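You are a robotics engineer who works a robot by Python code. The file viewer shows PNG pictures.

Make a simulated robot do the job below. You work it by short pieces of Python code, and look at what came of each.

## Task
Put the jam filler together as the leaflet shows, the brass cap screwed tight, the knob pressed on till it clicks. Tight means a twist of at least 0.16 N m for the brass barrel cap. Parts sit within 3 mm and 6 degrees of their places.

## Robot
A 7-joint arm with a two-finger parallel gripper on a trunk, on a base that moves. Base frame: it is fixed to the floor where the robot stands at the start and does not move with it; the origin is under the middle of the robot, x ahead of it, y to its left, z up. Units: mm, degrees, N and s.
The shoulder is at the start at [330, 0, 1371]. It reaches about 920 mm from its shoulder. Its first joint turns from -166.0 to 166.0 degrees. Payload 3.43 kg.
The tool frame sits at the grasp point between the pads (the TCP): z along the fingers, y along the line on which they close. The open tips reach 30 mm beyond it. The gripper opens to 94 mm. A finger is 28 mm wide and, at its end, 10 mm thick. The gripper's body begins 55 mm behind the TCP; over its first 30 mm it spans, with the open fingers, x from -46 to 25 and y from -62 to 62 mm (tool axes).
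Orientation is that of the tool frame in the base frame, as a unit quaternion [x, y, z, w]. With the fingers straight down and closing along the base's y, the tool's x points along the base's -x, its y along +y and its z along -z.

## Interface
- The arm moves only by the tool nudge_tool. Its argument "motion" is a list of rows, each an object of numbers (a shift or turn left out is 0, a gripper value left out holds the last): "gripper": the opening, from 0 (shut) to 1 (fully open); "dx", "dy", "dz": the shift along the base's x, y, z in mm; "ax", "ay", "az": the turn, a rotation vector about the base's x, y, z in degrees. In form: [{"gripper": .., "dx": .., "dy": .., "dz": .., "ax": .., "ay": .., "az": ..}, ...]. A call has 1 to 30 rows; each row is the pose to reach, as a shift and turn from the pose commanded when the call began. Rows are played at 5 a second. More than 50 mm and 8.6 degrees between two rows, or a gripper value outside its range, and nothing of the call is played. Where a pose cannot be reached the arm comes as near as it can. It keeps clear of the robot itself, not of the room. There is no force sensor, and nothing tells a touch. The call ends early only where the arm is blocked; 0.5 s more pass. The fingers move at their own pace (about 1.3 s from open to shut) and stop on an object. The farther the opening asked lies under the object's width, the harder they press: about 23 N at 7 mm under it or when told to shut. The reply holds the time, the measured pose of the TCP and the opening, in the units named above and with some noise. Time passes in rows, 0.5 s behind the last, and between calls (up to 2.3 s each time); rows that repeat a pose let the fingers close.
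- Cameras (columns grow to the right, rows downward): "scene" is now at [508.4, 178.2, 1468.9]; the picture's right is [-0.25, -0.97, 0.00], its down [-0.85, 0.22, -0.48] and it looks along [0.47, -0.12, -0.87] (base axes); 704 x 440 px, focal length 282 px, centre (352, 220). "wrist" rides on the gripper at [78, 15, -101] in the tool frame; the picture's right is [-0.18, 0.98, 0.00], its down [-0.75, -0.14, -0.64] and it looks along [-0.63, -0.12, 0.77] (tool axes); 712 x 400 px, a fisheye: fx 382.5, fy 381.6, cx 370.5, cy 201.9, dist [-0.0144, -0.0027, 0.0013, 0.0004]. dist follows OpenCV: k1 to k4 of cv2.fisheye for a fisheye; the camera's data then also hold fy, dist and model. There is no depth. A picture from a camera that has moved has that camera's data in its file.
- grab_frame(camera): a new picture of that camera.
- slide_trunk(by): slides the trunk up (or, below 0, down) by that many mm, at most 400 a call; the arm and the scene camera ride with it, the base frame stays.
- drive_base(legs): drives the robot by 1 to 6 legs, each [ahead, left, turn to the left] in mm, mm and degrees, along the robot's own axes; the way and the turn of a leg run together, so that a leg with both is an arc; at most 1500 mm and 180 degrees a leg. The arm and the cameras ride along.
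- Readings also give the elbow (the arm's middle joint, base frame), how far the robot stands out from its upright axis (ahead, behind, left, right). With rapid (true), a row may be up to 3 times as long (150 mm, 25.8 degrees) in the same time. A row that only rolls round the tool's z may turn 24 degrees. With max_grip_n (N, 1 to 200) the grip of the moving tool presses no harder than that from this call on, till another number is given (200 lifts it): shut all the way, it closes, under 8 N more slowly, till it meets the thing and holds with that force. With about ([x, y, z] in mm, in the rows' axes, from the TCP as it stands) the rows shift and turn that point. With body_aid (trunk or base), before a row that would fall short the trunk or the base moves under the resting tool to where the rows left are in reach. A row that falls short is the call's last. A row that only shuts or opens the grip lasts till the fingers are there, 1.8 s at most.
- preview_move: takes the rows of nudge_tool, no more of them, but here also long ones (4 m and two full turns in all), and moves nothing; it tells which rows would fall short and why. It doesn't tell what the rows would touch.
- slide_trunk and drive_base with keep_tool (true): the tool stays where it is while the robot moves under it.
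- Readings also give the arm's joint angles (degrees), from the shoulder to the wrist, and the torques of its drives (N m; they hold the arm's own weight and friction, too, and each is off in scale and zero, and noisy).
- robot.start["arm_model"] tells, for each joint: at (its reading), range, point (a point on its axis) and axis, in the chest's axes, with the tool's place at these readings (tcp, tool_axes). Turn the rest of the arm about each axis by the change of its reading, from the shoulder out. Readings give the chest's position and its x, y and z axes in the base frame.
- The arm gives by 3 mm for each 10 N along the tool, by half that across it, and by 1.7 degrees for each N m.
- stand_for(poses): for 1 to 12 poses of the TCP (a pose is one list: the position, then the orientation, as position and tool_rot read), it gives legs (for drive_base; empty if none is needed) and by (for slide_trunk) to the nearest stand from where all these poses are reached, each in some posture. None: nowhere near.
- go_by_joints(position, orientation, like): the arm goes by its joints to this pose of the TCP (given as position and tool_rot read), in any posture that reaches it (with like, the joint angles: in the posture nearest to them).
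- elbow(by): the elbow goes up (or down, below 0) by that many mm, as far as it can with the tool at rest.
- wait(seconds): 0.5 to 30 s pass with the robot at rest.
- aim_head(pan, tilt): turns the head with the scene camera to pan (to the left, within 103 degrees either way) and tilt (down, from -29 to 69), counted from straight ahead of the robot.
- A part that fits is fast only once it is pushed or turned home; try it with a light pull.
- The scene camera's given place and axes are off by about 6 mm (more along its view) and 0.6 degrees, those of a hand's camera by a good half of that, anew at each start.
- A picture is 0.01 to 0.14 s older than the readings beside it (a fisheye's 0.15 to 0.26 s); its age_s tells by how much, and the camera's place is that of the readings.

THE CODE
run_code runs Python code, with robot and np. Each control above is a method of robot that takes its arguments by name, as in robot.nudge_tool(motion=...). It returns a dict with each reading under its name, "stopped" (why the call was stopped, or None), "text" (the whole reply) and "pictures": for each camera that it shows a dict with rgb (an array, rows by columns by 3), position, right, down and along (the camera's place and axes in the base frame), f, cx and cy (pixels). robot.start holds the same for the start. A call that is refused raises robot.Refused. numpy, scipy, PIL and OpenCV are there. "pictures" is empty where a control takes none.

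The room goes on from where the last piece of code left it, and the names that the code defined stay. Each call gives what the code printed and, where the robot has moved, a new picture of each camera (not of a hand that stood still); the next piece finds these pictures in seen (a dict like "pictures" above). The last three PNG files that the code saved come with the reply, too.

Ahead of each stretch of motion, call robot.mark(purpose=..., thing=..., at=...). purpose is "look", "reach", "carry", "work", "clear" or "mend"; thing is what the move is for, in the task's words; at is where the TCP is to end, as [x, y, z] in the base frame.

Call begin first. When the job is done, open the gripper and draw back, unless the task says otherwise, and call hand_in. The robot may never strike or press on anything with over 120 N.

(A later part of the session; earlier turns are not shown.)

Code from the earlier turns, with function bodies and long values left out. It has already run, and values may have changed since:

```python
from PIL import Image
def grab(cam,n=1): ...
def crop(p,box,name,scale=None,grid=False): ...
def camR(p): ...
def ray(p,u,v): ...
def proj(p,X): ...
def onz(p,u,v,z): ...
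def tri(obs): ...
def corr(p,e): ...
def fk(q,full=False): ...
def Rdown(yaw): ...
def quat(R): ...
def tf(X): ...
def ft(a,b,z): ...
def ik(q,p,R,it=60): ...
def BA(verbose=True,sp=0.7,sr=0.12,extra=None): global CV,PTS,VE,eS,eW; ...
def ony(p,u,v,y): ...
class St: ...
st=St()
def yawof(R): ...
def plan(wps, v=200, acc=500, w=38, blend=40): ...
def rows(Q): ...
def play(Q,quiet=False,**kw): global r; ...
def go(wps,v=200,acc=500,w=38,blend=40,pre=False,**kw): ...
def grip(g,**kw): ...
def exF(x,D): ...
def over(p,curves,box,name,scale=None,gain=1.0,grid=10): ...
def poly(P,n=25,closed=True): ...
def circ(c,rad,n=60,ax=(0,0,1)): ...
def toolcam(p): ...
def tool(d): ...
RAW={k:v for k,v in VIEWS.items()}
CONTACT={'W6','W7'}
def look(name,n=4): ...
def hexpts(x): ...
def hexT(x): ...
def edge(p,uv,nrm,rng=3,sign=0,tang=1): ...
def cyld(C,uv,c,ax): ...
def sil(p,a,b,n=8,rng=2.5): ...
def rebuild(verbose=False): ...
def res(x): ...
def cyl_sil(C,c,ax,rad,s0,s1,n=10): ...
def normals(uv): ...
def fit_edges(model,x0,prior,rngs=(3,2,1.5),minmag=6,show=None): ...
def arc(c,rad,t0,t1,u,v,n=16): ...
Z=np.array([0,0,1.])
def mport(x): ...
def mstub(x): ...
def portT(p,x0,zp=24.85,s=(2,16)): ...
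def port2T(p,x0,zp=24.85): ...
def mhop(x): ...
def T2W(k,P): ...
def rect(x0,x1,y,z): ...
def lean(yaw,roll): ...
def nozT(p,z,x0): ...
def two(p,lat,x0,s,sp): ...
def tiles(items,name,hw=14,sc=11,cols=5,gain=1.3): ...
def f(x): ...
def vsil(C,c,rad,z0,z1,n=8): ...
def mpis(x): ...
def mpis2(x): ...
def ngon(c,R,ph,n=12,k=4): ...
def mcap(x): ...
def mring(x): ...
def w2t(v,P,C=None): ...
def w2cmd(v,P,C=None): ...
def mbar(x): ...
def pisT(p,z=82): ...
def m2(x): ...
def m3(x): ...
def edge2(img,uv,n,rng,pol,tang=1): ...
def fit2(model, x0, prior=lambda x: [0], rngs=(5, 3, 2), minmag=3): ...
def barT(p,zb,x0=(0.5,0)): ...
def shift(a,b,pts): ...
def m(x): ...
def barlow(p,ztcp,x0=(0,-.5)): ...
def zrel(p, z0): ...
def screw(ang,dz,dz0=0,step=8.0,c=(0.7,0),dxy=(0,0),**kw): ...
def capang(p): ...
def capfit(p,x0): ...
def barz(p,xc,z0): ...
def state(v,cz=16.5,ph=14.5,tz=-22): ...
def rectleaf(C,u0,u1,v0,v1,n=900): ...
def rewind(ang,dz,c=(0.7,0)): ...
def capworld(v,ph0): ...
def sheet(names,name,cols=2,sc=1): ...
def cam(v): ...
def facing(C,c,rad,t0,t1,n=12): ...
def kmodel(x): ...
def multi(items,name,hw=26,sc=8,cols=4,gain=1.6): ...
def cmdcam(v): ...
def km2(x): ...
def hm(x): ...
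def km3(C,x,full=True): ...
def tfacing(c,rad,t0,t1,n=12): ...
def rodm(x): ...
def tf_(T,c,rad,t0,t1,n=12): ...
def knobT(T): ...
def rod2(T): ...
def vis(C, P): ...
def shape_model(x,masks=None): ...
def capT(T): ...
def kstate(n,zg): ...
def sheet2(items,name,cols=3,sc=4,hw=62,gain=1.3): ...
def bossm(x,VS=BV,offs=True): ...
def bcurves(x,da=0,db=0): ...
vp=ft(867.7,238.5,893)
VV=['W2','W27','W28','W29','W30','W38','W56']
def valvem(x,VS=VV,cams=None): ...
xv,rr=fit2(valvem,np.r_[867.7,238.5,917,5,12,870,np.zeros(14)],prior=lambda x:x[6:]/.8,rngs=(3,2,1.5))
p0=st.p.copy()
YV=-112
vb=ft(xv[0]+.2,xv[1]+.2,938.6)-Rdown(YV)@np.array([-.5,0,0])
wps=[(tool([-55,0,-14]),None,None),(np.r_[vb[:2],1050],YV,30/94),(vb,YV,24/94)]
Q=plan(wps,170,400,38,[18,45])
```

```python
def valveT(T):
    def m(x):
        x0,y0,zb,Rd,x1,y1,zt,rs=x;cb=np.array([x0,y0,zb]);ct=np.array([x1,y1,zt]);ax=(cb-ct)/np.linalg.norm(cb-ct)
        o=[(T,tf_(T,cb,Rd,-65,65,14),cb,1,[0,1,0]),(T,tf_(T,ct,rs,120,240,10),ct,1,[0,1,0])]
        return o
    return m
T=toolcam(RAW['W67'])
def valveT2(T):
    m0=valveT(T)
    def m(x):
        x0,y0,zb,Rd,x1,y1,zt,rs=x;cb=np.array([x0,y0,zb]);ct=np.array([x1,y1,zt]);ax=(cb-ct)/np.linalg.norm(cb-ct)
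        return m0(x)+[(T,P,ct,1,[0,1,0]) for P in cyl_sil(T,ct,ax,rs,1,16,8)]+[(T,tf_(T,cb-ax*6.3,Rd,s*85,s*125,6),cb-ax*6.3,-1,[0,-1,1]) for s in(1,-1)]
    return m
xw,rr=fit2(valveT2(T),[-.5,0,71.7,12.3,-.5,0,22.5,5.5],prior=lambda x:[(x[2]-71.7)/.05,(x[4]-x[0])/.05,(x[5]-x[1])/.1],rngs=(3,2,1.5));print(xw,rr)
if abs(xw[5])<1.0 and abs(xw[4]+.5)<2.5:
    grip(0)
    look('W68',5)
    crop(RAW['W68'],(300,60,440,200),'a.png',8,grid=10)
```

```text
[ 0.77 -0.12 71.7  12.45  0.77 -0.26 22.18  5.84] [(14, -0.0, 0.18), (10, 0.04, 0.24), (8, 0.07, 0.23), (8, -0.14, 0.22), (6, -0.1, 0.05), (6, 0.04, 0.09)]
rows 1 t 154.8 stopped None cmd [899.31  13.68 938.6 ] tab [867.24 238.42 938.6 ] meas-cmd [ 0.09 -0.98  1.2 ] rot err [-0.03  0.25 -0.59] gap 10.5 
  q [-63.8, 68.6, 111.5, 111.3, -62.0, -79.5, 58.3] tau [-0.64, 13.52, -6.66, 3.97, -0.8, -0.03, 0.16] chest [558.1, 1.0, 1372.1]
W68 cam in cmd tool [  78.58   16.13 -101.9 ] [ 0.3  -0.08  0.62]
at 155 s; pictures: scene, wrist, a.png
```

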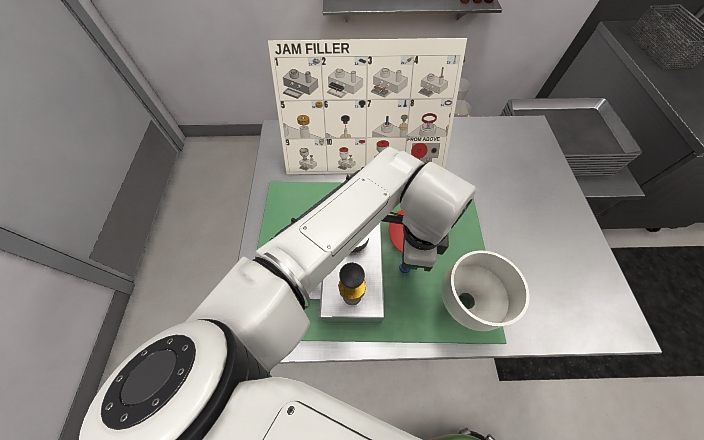

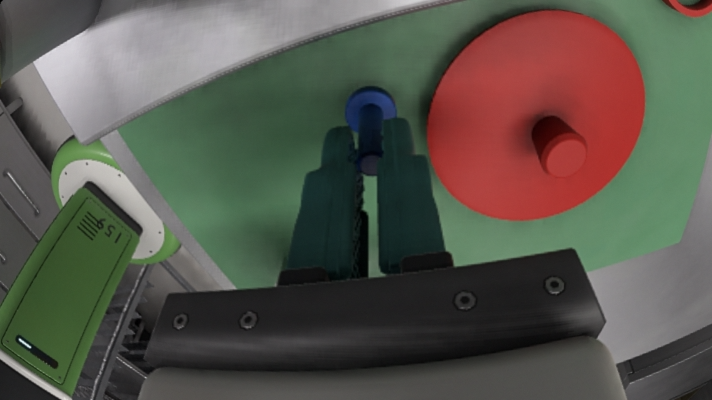

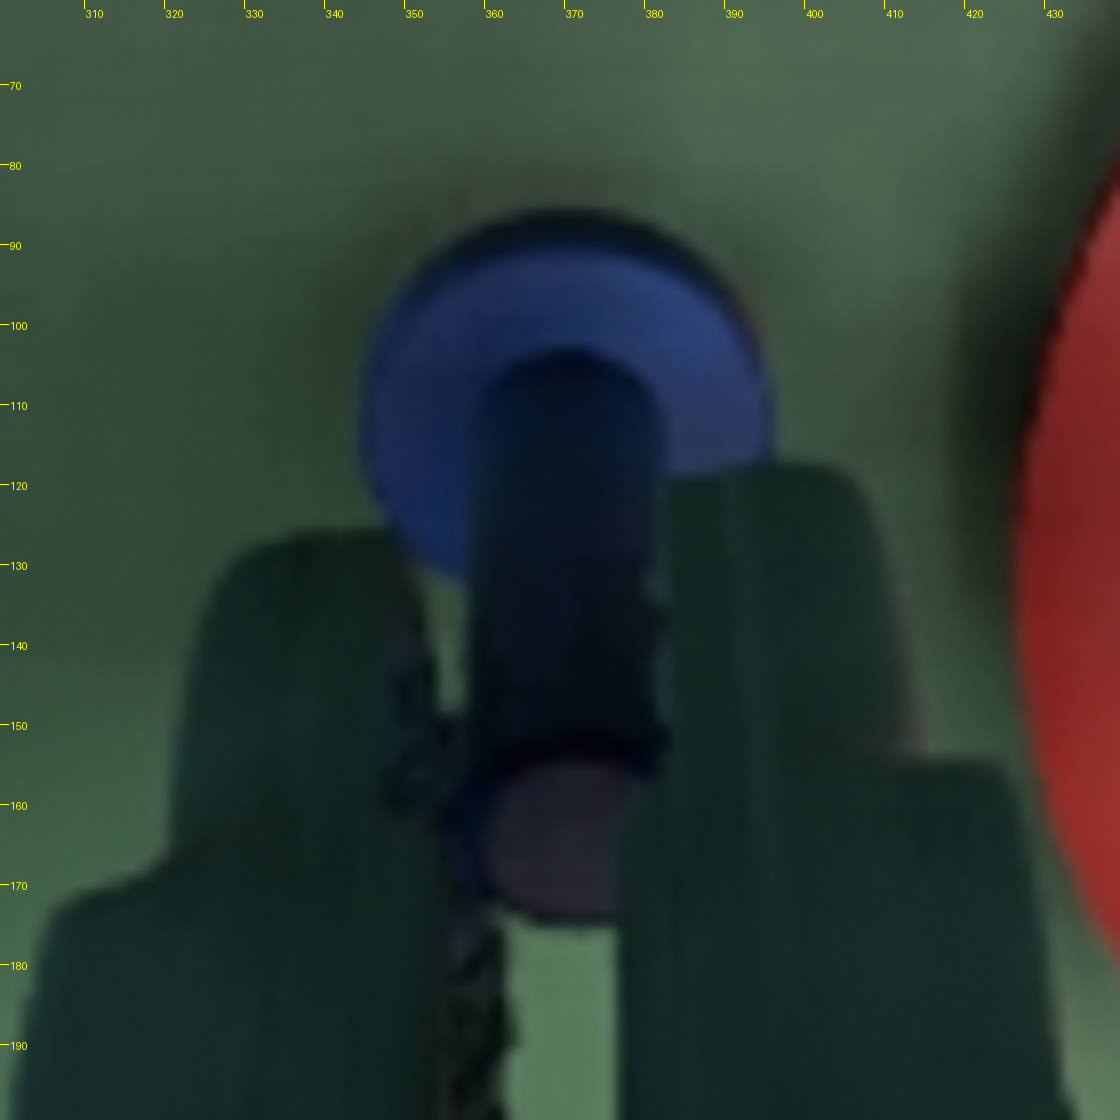

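```python
VX=np.array([-0.1,-0.2,71.7])
tb=ft(913.5,351.2,950)-st.R@VX
robot.mark(purpose='carry',thing='blue valve',at=list(tb+[0,0,-24.4]))
wps=[(np.r_[st.p[:2],1052],None,None),(np.r_[tb[:2],1060],None,None),(tb,None,None)]
Q=plan(wps,160,400,38,[40,18]);print(np.array([np.r_[tf(st.p+q[:3]),q[5],q[6]*94] for q in Q]).round(1))
play(Q)
look('W69',6)
crop(RAW['W69'],(280,50,460,210),'a.png',7,grid=10)
```

```text
[[ 867.2  238.4  946.4    0.     0. ]
 [ 867.2  238.4  970.     0.     0. ]
 [ 867.2  238.4 1001.6    0.     0. ]
 [ 868.6  241.8 1032.8    0.     0. ]
 [ 877.5  263.4 1052.5    0.     0. ]
 [ 889.5  292.5 1055.8    0.     0. ]
 [ 901.5  321.7 1057.9    0.     0. ]
 [ 912.8  349.  1052.6    0.     0. ]
 [ 913.7  351.3 1029.5    0.     0. ]
 [ 913.7  351.3 1021.7    0.     0. ]]
rows 10 t 158.0 stopped None cmd [ 972.56  111.31 1021.7 ] tab [ 913.71  351.27 1021.7 ] meas-cmd [-0.06 -1.61  1.3 ] rot err [ 0.13  0.22 -0.59] gap 10.5 
  q [-68.3, 76.4, 100.5, 101.4, -74.5, -82.9, 77.2] tau [-0.49, 16.86, -8.44, 2.8, -0.89, -0.12, 0.02] chest [557.6, 1.7, 1373.5]
W69 cam in cmd tool [  76.82   17.43 -101.6 ] [ 0.22 -0.07  0.58]
at 158 s; pictures: scene, wrist, a.png
```

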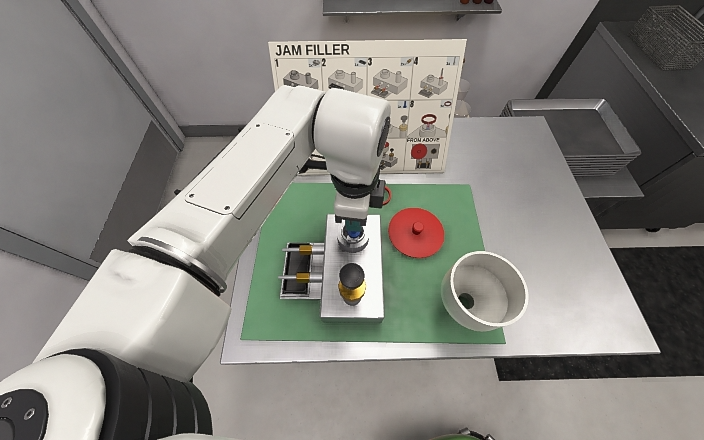

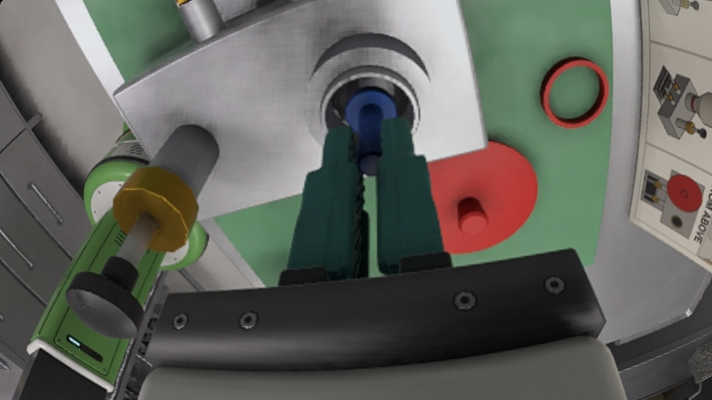

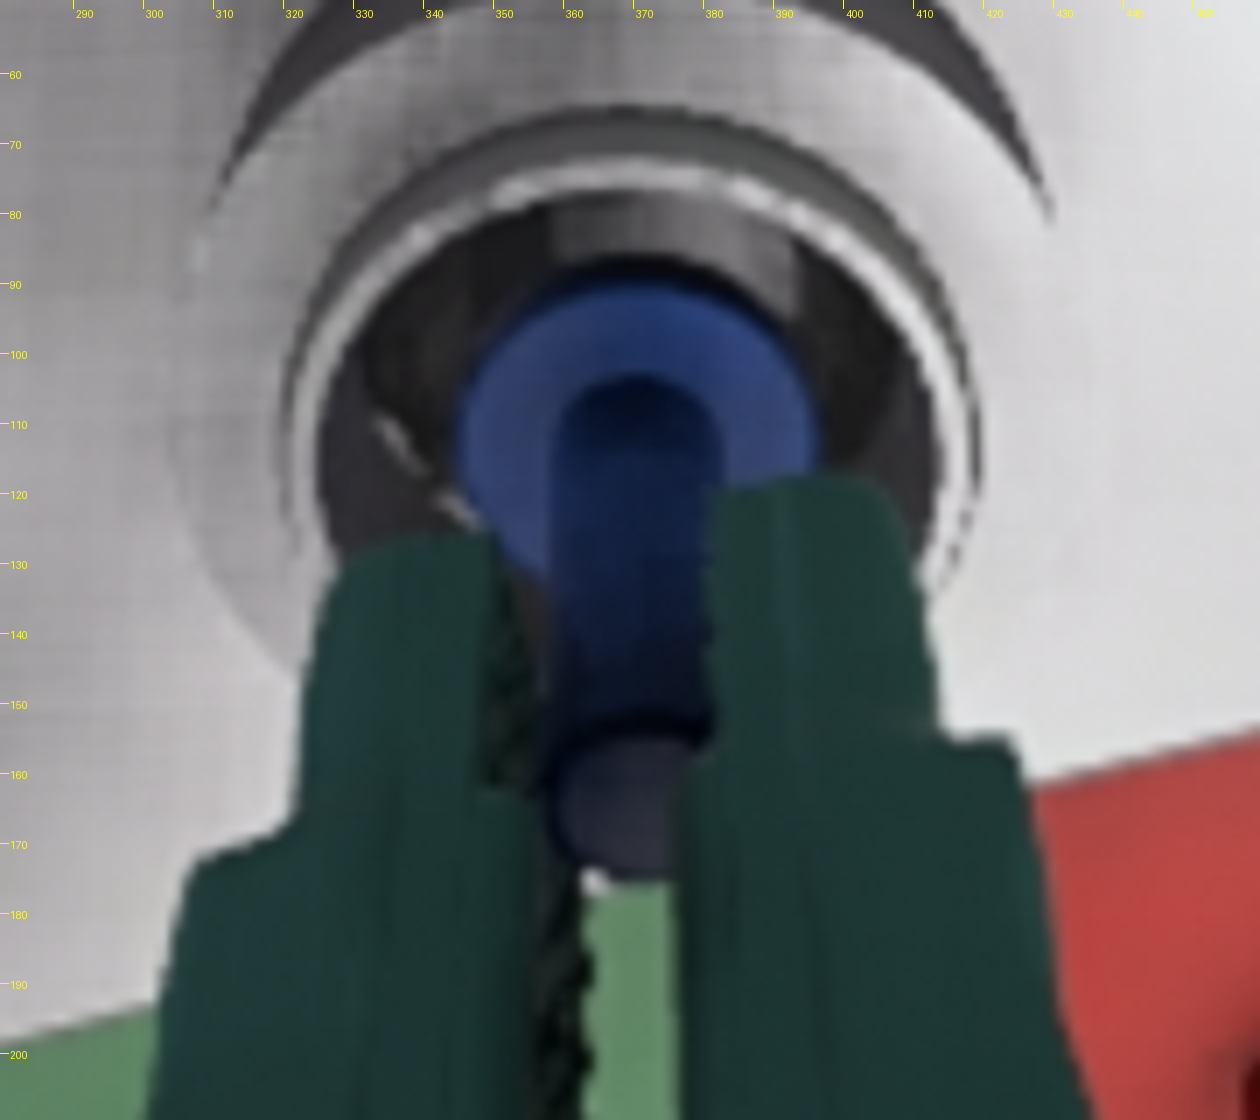

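```python
T=toolcam(RAW['W69'])
def bossT(T):
    def m(x):
        x0,y0,zn,Ro,Ri,Rs,ds,db=x;c=lambda z:np.array([x0,y0,z])
        return [(T,tf_(T,c(zn),Ri,-95,-15,12),c(zn),1),(T,tf_(T,c(zn),Ri,15,95,12),c(zn),1),(T,tf_(T,c(zn),Ro,-55,55,12),c(zn),-1),
              (T,tf_(T,c(zn+ds),Ro,-60,60,12),c(zn+ds),1),(T,tf_(T,c(zn+ds),Rs,-60,60,12),c(zn+ds),-1),(T,tf_(T,c(zn+db),Rs,-60,60,12),c(zn+db),1)]
    return m
xB,rr=fit2(bossT(T),[0,0,60.5,23.6,21.1,32.9,9,35.8],prior=lambda x:[(x[2]-60.7)/.5,(x[3]-23.6)/.1,(x[4]-21.1)/.1,(x[5]-32.9)/.1],rngs=(4,3,2,1.5));print(xB,rr)
xD,rr=fit2(lambda x:[(T,tf_(T,np.array([x[0],x[1],65.4]),12.45,a,b,10),np.array([x[0],x[1],65.4]),-1,[-1,0,1]) for a,b in((-100,-30),(30,100),(-25,25))],[0,0]);print('disc',xD,rr)
T7=toolcam(RAW['W67'])
xD7,rr=fit2(lambda x:[(T7,tf_(T7,np.array([x[0],x[1],65.4]),12.45,a,b,10),np.array([x[0],x[1],65.4]),-1,[-1,0,1]) for a,b in((-100,-30),(30,100),(-25,25))],[0.7,0]);print('disc W67 (true 0.77,-0.12)',xD7,rr)
c=lambda z:np.array([xB[0],xB[1],z])
over(T,[circ(c(xB[2]),xB[3],60),circ(c(xB[2]),xB[4],60),circ(c(xB[2]+xB[6]),xB[5],60),circ(c(xB[2]+xB[7]),xB[5],60),circ([xD[0],xD[1],65.4],12.45,30)],(290,20,450,170),'a.png',7)
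crop(RAW['W69'],(55,150,215,350),'b.png',6,grid=10)
```

```text
[-0.02 -1.03 60.65 23.61 21.43 32.83 10.81 37.84] [(12, -0.01, 0.11), (12, -0.0, 0.32), (12, 0.15, 0.14), (12, -0.25, 0.37), (12, 0.28, 0.31), (12, -0.15, 0.31)]
disc [ 0.15 -0.43] [(10, -0.36, 0.19), (10, -0.35, 0.26), (10, 0.19, 0.1)]
disc W67 (true 0.77,-0.12) [ 1.22 -0.15] [(10, -0.32, 0.66), (10, -0.17, 0.21), (10, 0.25, 0.26)]
at 158 s; pictures: a.png, b.png
```

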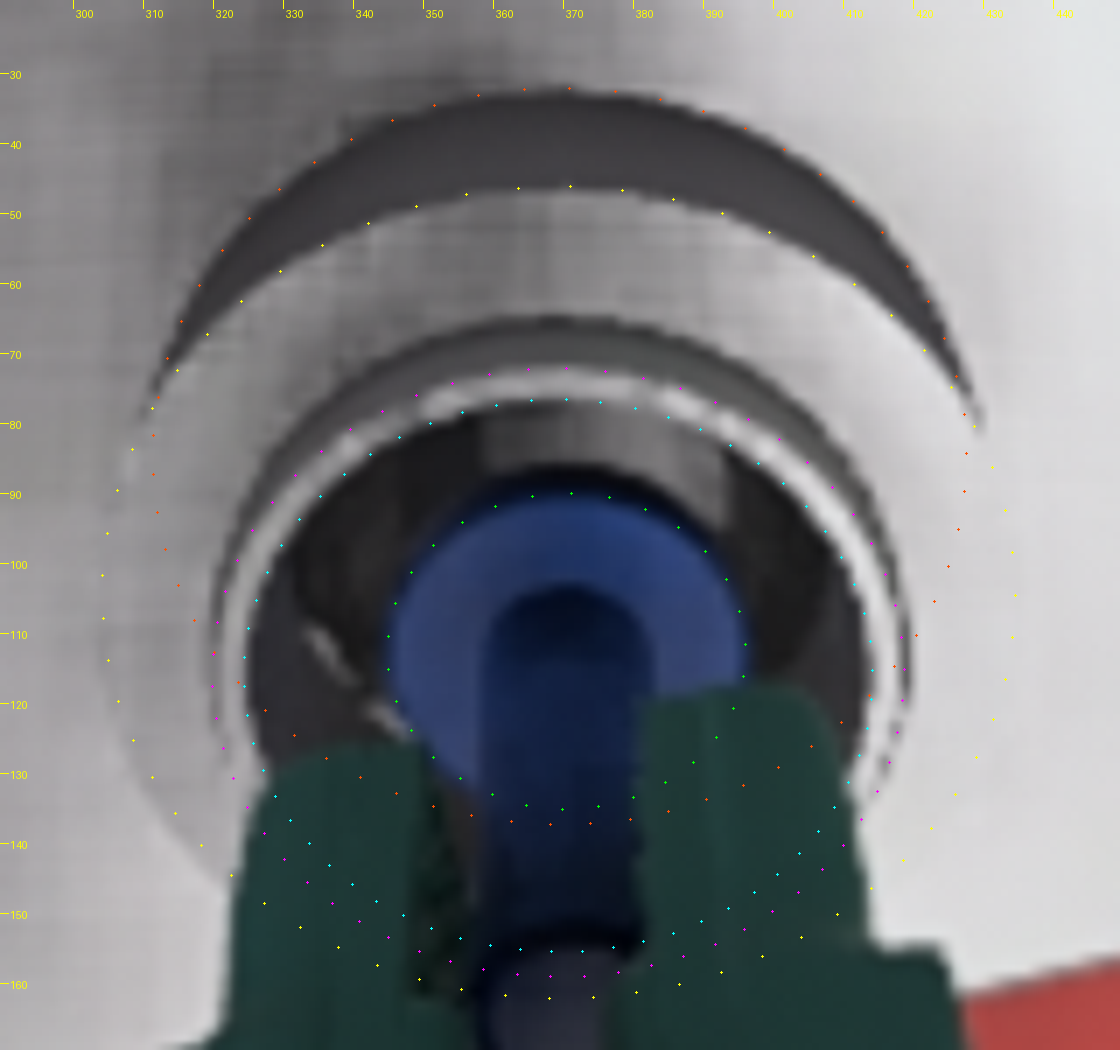

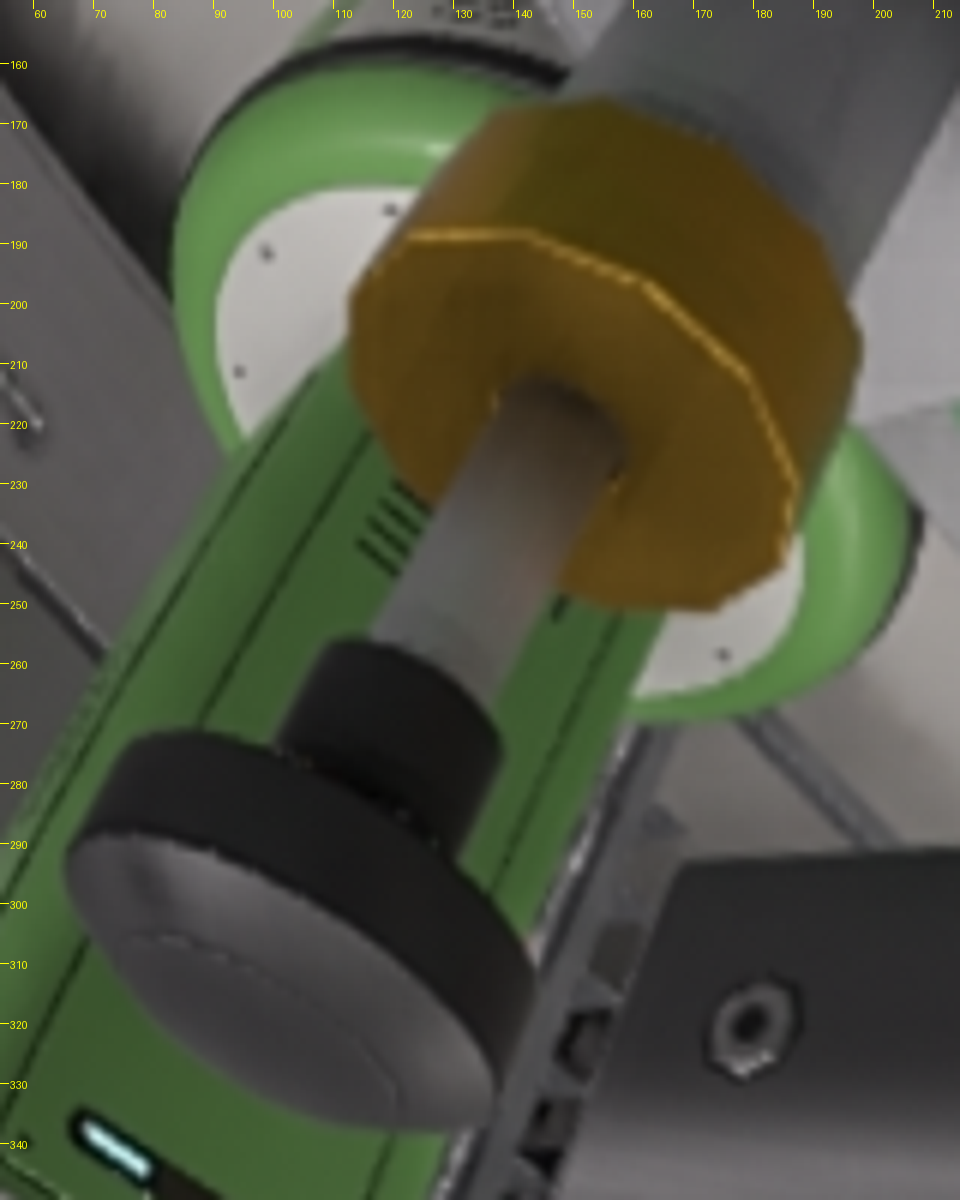

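```python
d=st.R@np.array([0.3,-0.55,0])
robot.mark(purpose='carry',thing='blue valve',at=list(st.p+d+[0,0,-25.7]))
play([[d[0],d[1],-z,0,0,0,0] for z in (4,11,18,22.5,24.7,25.7)])
look('W70',6);CONTACT.add('W70') if isinstance(CONTACT,set) else CONTACT.append('W70')
T=toolcam(RAW['W70'])
def bossT2(T):
    def m(x):
        x0,y0,zn,Ro,Ri,Rs,ds,db=x;c=lambda z:np.array([x0,y0,z])
        return [(T,tf_(T,c(zn),Ri,-50,-15,8),c(zn),1),(T,tf_(T,c(zn),Ri,15,50,8),c(zn),1),(T,tf_(T,c(zn),Ro,-55,55,12),c(zn),-1),
              (T,tf_(T,c(zn+ds),Ro,-60,60,12),c(zn+ds),1),(T,tf_(T,c(zn+ds),Rs,-60,60,12),c(zn+ds),-1),(T,tf_(T,c(zn+db),Rs,-60,60,12),c(zn+db),1)]
    return m
xB2,rr=fit2(bossT2(T),xB+[-.3,.5,-25.5,0,0,0,0,0],prior=lambda x:(x[3:]-xB[3:])/.05,rngs=(4,3,2,1.5));print(xB2,rr)
crop(RAW['W70'],(280,50,460,210),'a.png',7,grid=10)
```

```text
rows 6 t 159.3 stopped None cmd [972.16 111.79 996.  ] tab [913.21 351.64 996.  ] meas-cmd [ 1.94 -0.29  3.  ] rot err [ 0.06  0.32 -0.59] gap 10.5 
  q [-68.1, 75.3, 102.6, 99.6, -73.3, -80.7, 78.0] tau [-1.07, 15.15, -6.55, 0.59, -0.16, 0.29, 0.06] chest [558.0, 0.4, 1370.9]
W70 cam in cmd tool [  79.31   16.1  -103.9 ] [ 0.17 -0.28  0.55]
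[-0.55 -1.18 36.67 23.61 21.55 32.77 10.8  37.84] [(8, -0.2, 0.24), (8, 0.0, 0.12), (10, 0.1, 0.15), (12, -0.3, 0.58), (12, 0.21, 0.28), (12, -0.1, 0.2)]
at 159 s; pictures: scene, wrist, a.png
```

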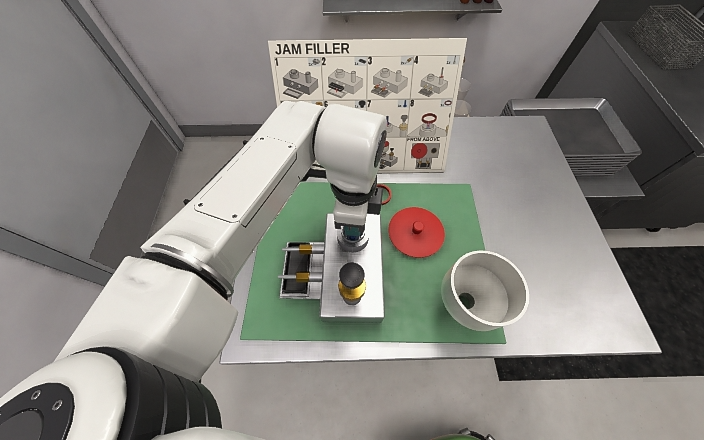

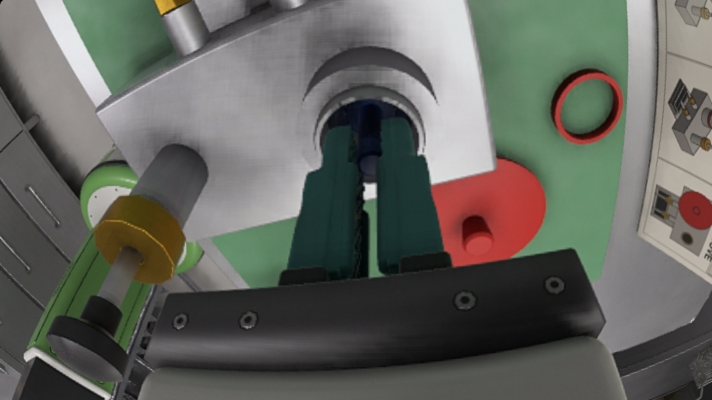

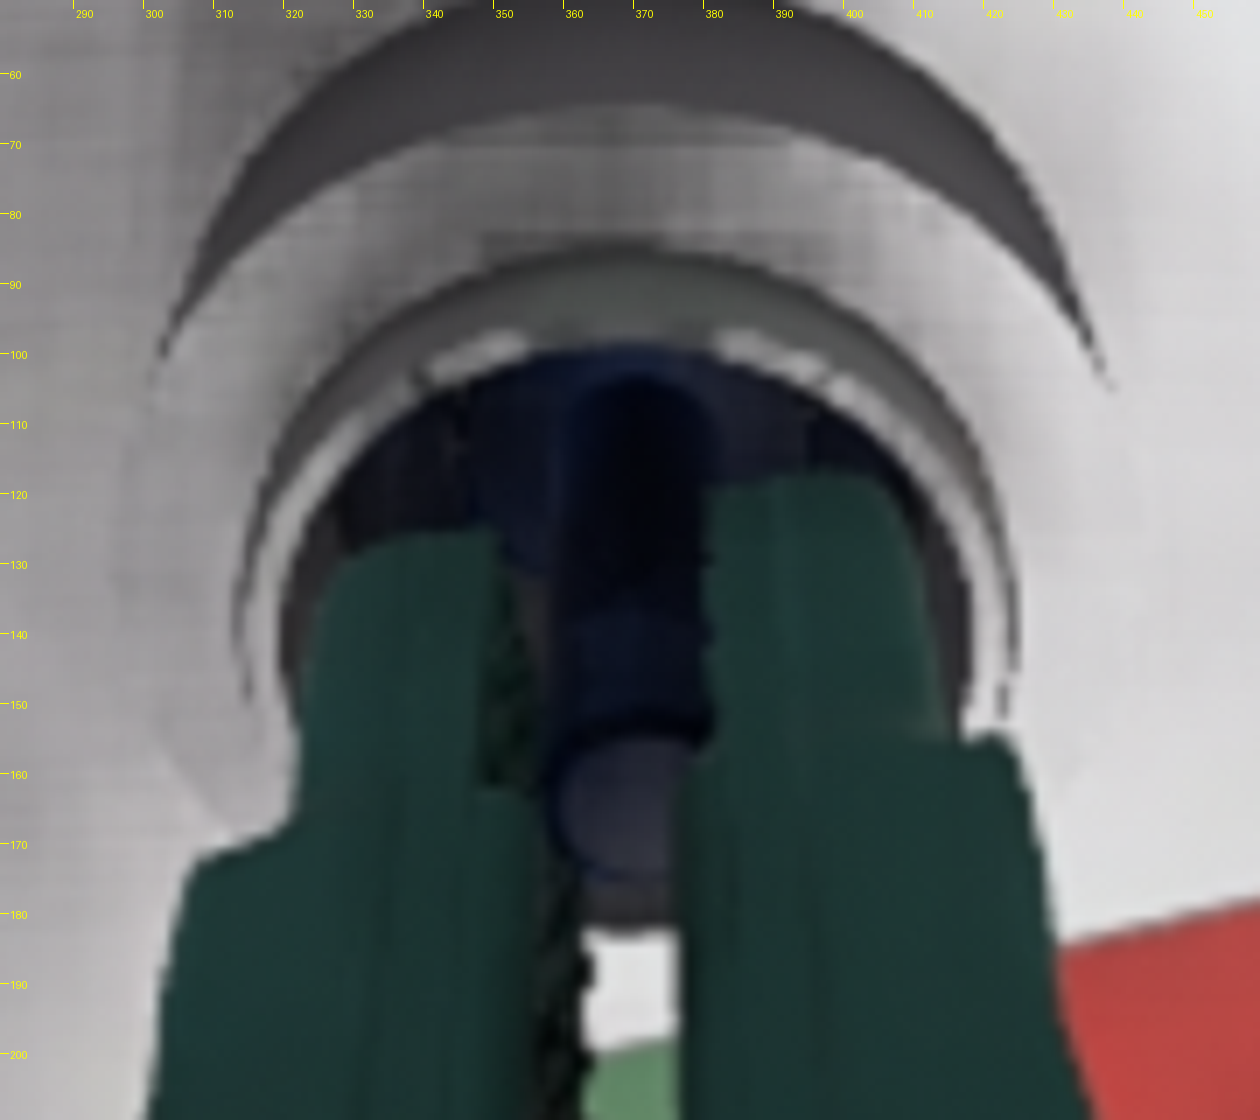

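```python
RV=['W60','W64','W66','W69','W70']
RED=[1,-.7,-.3]
def ringm(x,VS=RV,cams=None):
    a,b,zt,Ro,Ri=x[:5];out=[]
    for i,v in enumerate(VS):
        C=cam(v) if cams is None else cams[i];da,db=x[5+2*i],x[6+2*i];c=lambda z:ft(a+da,b+db,z)
        G=[0,1,0]
        out+=[(C,facing(C,c(zt),Ro,105,255,14),c(zt),1,G),(C,facing(C,c(zt),Ri,-70,70,14),c(zt),-1,G),
              (C,facing(C,c(866.6),Ro,-70,70,14),c(866.6),1,G),(C,facing(C,c(866.6),Ri,115,245,14),c(866.6),-1,G),
              (C,facing(C,c(zt),Ro,-50,50,10),c(zt),-1,[1,0,0]),(C,facing(C,c(zt),Ri,130,230,10),c(zt),1,[1,0,0])]
    return out
xg,rr=fit2(ringm,np.r_[1058.2,285.5,875,28.3,24,np.zeros(10)],prior=lambda x:x[5:]/.8,rngs=(4,3,2,1.5));print(xg,rr[-12:])
multi([(cam(v),[np.vstack([circ(ft(xg[0]+xg[5+2*i],xg[1]+xg[6+2*i],z),q,40) for q in xg[3:5]]) for z in (xg[2],866.6)],ft(xg[0],xg[1],870)) for i,v in enumerate(RV)][1:],'a.png',hw=44,sc=7,cols=2,gain=1.3)
```

```text
[1058.39  285.34  874.63   29.58   25.19   -0.57   -0.37    0.26    0.21    0.35    0.12    0.71   -0.52   -1.06    0.53] [(14, -0.1, 0.15), (14, 0.14, 0.51), (14, -0.2, 0.19), (14, -0.06, 0.17), (10, -0.1, 0.11), (10, -0.31, 0.1), (14, 0.11, 0.09), (14, 0.03, 0.54), (14, -0.01, 0.2), (14, 0.09, 0.1), (10, 0.08, 0.13), (10, -0.25, 0.08)]
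at 159 s; pictures: a.png
```

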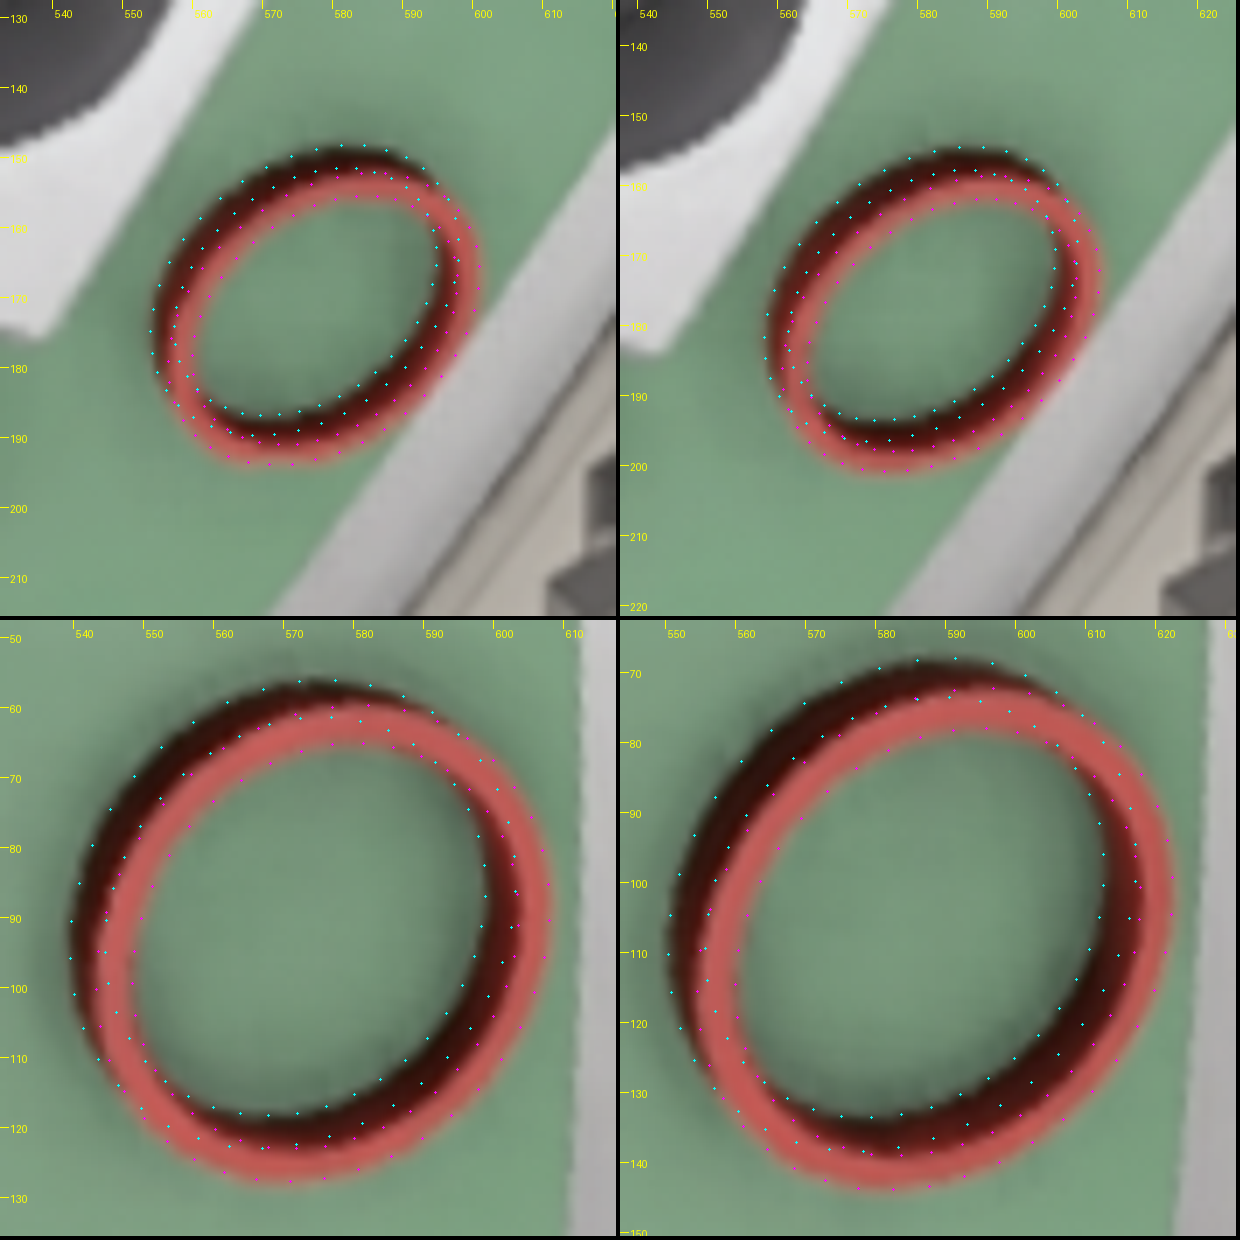

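```python
p0=st.p.copy()
robot.mark(purpose='clear',thing='blue valve',at=list(p0+[0,0,35]))
play([[0,0,1.6,0,0,0,26/94],[0,0,2,0,0,0,26/94],[0,0,2.5,0,0,0,26/94],[0,0,3.5,0,0,0,26/94]])
look('W71',4)
YR=-100
rb=ft(xg[0],xg[1],901.5)-Rdown(YR)@np.array([-.5,0,0])
robot.mark(purpose='reach',thing='red ring',at=list(rb))
wps=[(np.r_[st.p[:2],1035],None,40/94),(np.r_[rb[:2],1005],YR,72/94),(np.r_[rb[:2],914],YR,72/94)]
Q=plan(wps,170,400,38,[14,45]);print(np.array([np.r_[tf(st.p+q[:3]),q[5],q[6]*94] for q in Q]).round(1))
print(robot.preview_move(motion=rows(Q))['text'])
crop(RAW['W71'],(280,50,460,210),'a.png',7,grid=10)
```

```text
rows 4 t 160.3 stopped None cmd [972.16 111.79 999.5 ] tab [913.21 351.64 999.5 ] meas-cmd [-1.66 -0.59  0.1 ] rot err [-0.13 -0.22 -0.43] gap 25.8 
  q [-68.4, 75.2, 102.5, 100.3, -73.0, -80.5, 77.7] tau [-0.94, 17.03, -7.2, 2.96, -0.73, -0.08, 0.05] chest [558.3, 0.4, 1370.7]
W71 cam in cmd tool [  78.49   14.6  -101.7 ] [-0.23 -0.08  0.62]
[[ 913.2  351.6 1006.2    0.    28.6]
 [ 913.7  351.4 1026.1    0.    36.6]
 [ 938.1  340.4 1029.9    2.1   45.5]
 [ 965.9  327.8 1024.1    4.4   51.6]
 [ 993.6  315.2 1018.4    6.6   57.7]
 [1021.3  302.6 1012.6    8.9   63.8]
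 [1046.1  291.4  998.5   11.    69.3]
 [1057.7  286.1  970.8   11.9   71.9]
 [1058.4  285.8  940.6   12.    72. ]
 [1058.4  285.8  920.7   12.    72. ]
 [1058.4  285.8  914.    12.    72. ]]
every row is in reach
at 160 s; pictures: scene, wrist, a.png
```

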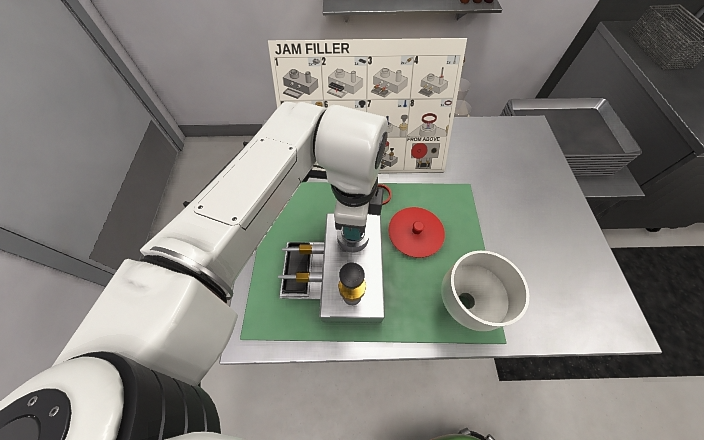

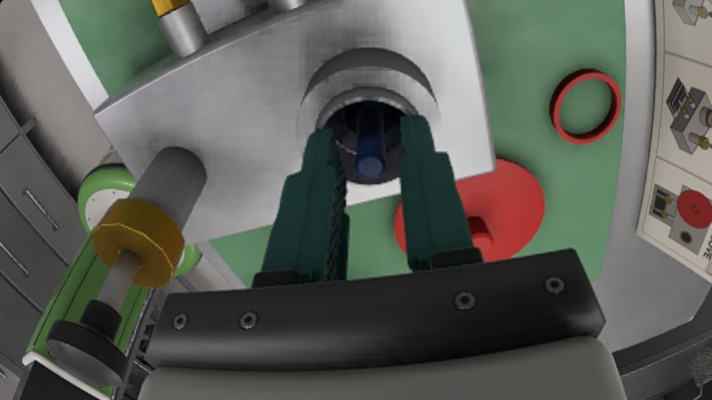

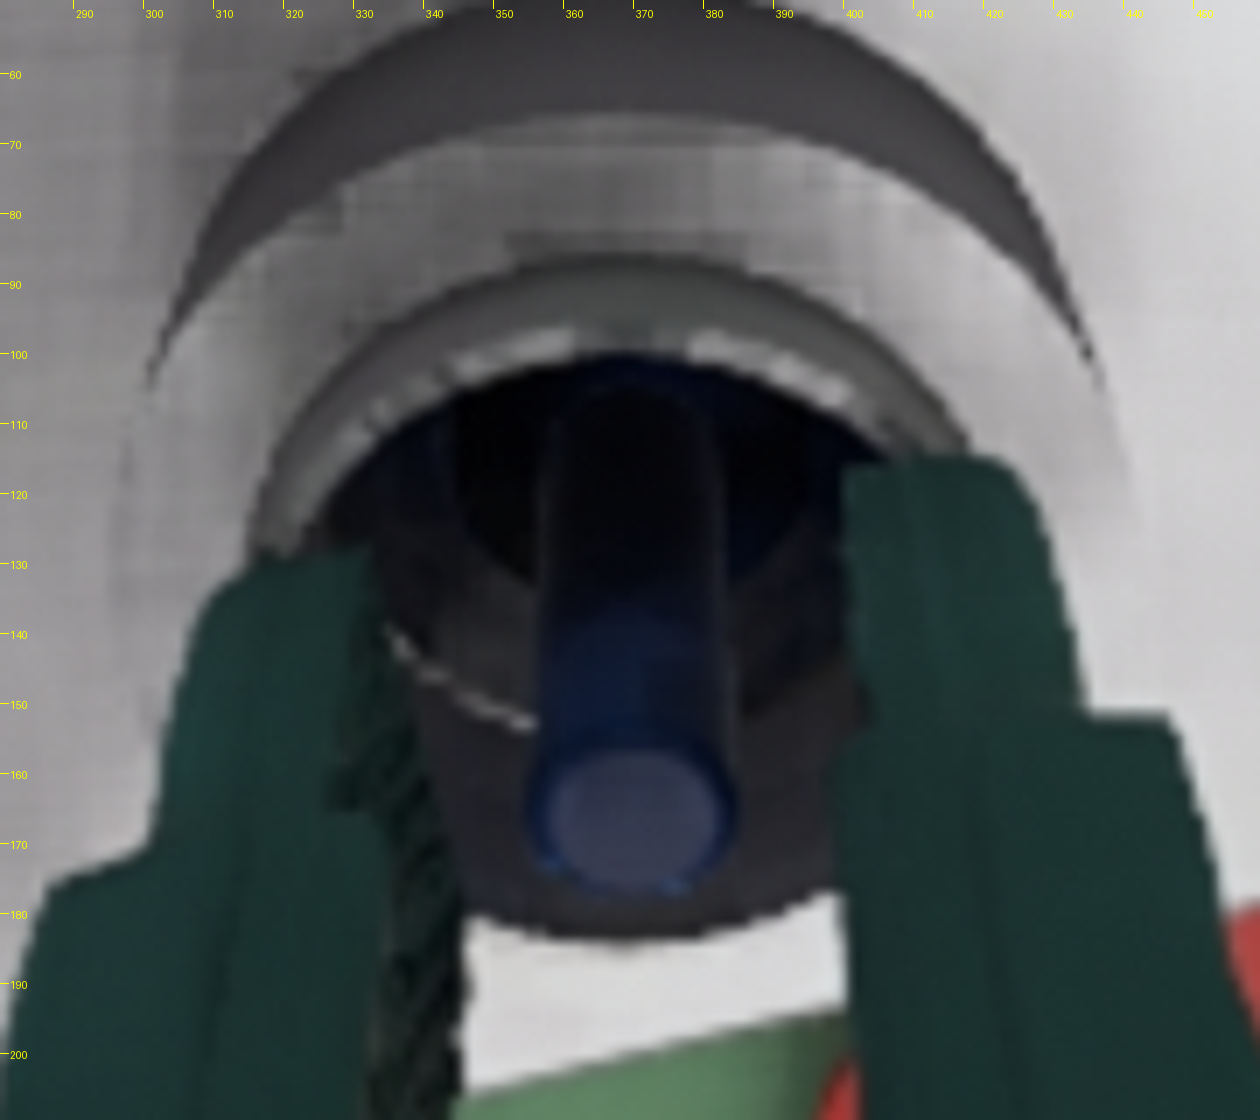

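```python
play(Q)
look('W72',5)
T=toolcam(RAW['W72'])
def ringT(T,wide=True):
    def m(x):
        x0,y0,zt,Ro,Ri,h=x;c=lambda z:np.array([x0,y0,z]);G=[0,1,0]
        w=50 if wide else 40
        return [(T,tf_(T,c(zt),Ro,130,230,14),c(zt),1,G),(T,tf_(T,c(zt),Ri,-70,70,14),c(zt),-1,G),
              (T,tf_(T,c(zt+h),Ro,-w,w,14),c(zt+h),1,G),(T,tf_(T,c(zt+h),Ri,120,240,14),c(zt+h),-1,G),
              (T,tf_(T,c(zt),Ro,-w,w,10),c(zt),-1,[1,0,0]),(T,tf_(T,c(zt),Ri,130,230,10),c(zt),1,[1,0,0])]
    return m
xR,rr=fit2(ringT(T),[-.5,0,39.4,29.6,25.1,8],prior=lambda x:[(x[2]+x[5]-47.4)/.2],rngs=(6,4,2,1.5));print(xR,rr)
over(T,[np.vstack([circ([xR[0],xR[1],z],q,60) for q in xR[3:5]]) for z in (xR[2],xR[2]+xR[5])],(260,50,480,230),'a.png',6,gain=1.2)
```

```text
rows 11 t 163.1 stopped None cmd [1096.21   11.74  914.  ] tab [1058.35  285.84  914.  ] meas-cmd [-1.21 -0.44 -1.8 ] rot err [-0.15  0.18 -0.3 ] gap 71.3 
  q [-40.8, 66.3, 97.2, 66.6, -70.7, -74.7, 70.4] tau [-1.24, 20.74, -6.87, 2.52, -0.82, -0.01, 0.02] chest [558.4, 1.5, 1370.6]
W72 cam in cmd tool [ 78.94  13.69 -99.9 ] [ 0.06 -0.2   0.3 ]
[-0.92  0.52 38.72 29.87 25.49  8.68] [(14, 0.23, 0.16), (13, 0.54, 0.52), (13, -0.2, 0.15), (13, -0.09, 0.15), (10, -0.0, 0.14), (10, -0.33, 0.22)]
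at 163 s; pictures: scene, wrist, a.png
```

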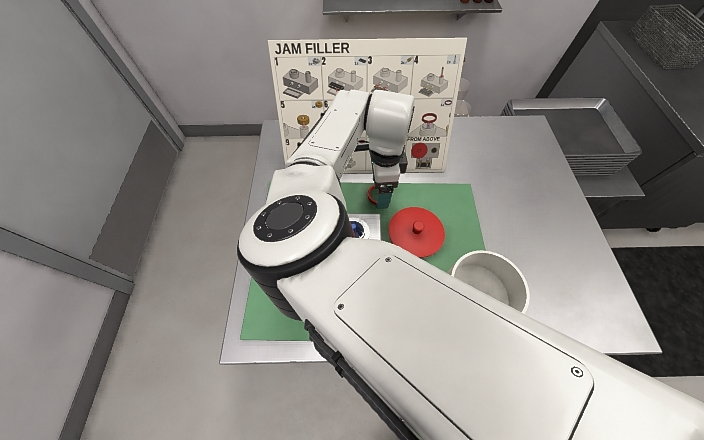

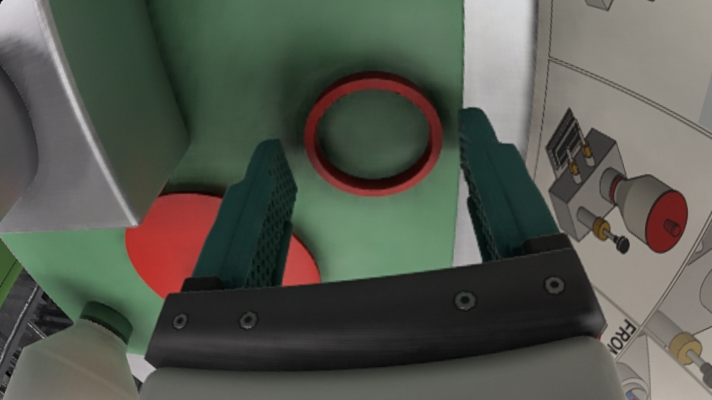

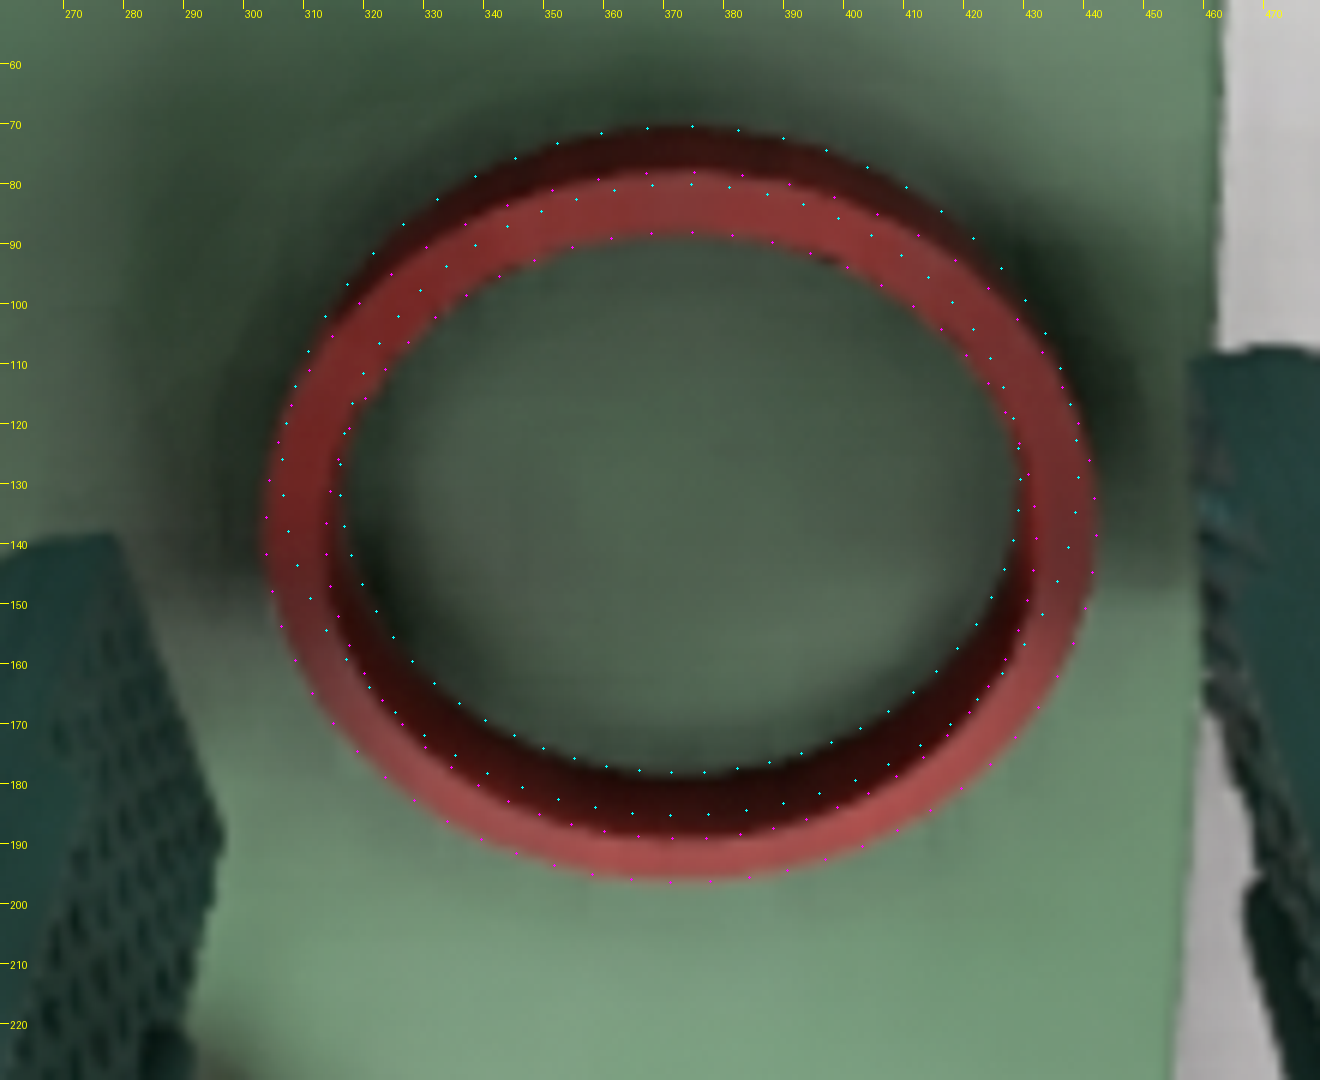

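```python
d=st.R@np.array([0.3,0.6,0])
play([[d[0]*.5,d[1]*.5,-4,0,0,0,70/94],[d[0],d[1],-9,0,0,0,67/94],[d[0],d[1],-11,0,0,0,66/94],[d[0],d[1],-11,0,0,0,0]])
look('W73',5)
T=toolcam(RAW['W73'])
xR1,rr=fit2(ringT(T,False),[-.3,0,26.7,29.55,25.2,8.5],prior=lambda x:[(x[3]-29.55)/.02],rngs=(6,4,2,1.5));print(xR1,rr)
over(T,[np.vstack([circ([xR1[0],xR1[1],z],q,60) for q in xR1[3:5]]) for z in (xR1[2],xR1[2]+xR1[5])],(260,60,480,230),'a.png',6,gain=1.2)
im=Image.fromarray(RAW['W72']['rgb']).crop((530,90,712,290)).resize((182*6,200*6),Image.BICUBIC).rotate(115,Image.BICUBIC,expand=False);im.save('b.png')
```

```text
rows 4 t 165.0 stopped None cmd [1096.85   11.93  903.  ] tab [1058.93  286.18  903.  ] meas-cmd [-0.75  0.27  0.5 ] rot err [ 0.07 -0.09 -0.23] gap 58.2 
  q [-40.3, 65.5, 97.3, 65.1, -69.9, -73.8, 71.0] tau [0.33, 19.6, -7.49, 2.69, -1.0, -0.14, 0.11] chest [558.5, 1.6, 1370.6]
W73 cam in cmd tool [  77.87   13.33 -102.9 ] [-0.01  0.11  0.28]
[-0.45 -0.13 27.01 29.55 25.21  8.65] [(14, 0.38, 0.18), (12, 0.53, 0.73), (14, -0.2, 0.13), (13, -0.18, 0.17), (10, -0.01, 0.16), (10, -0.27, 0.23)]
at 165 s; pictures: scene, wrist, a.png, b.png
```

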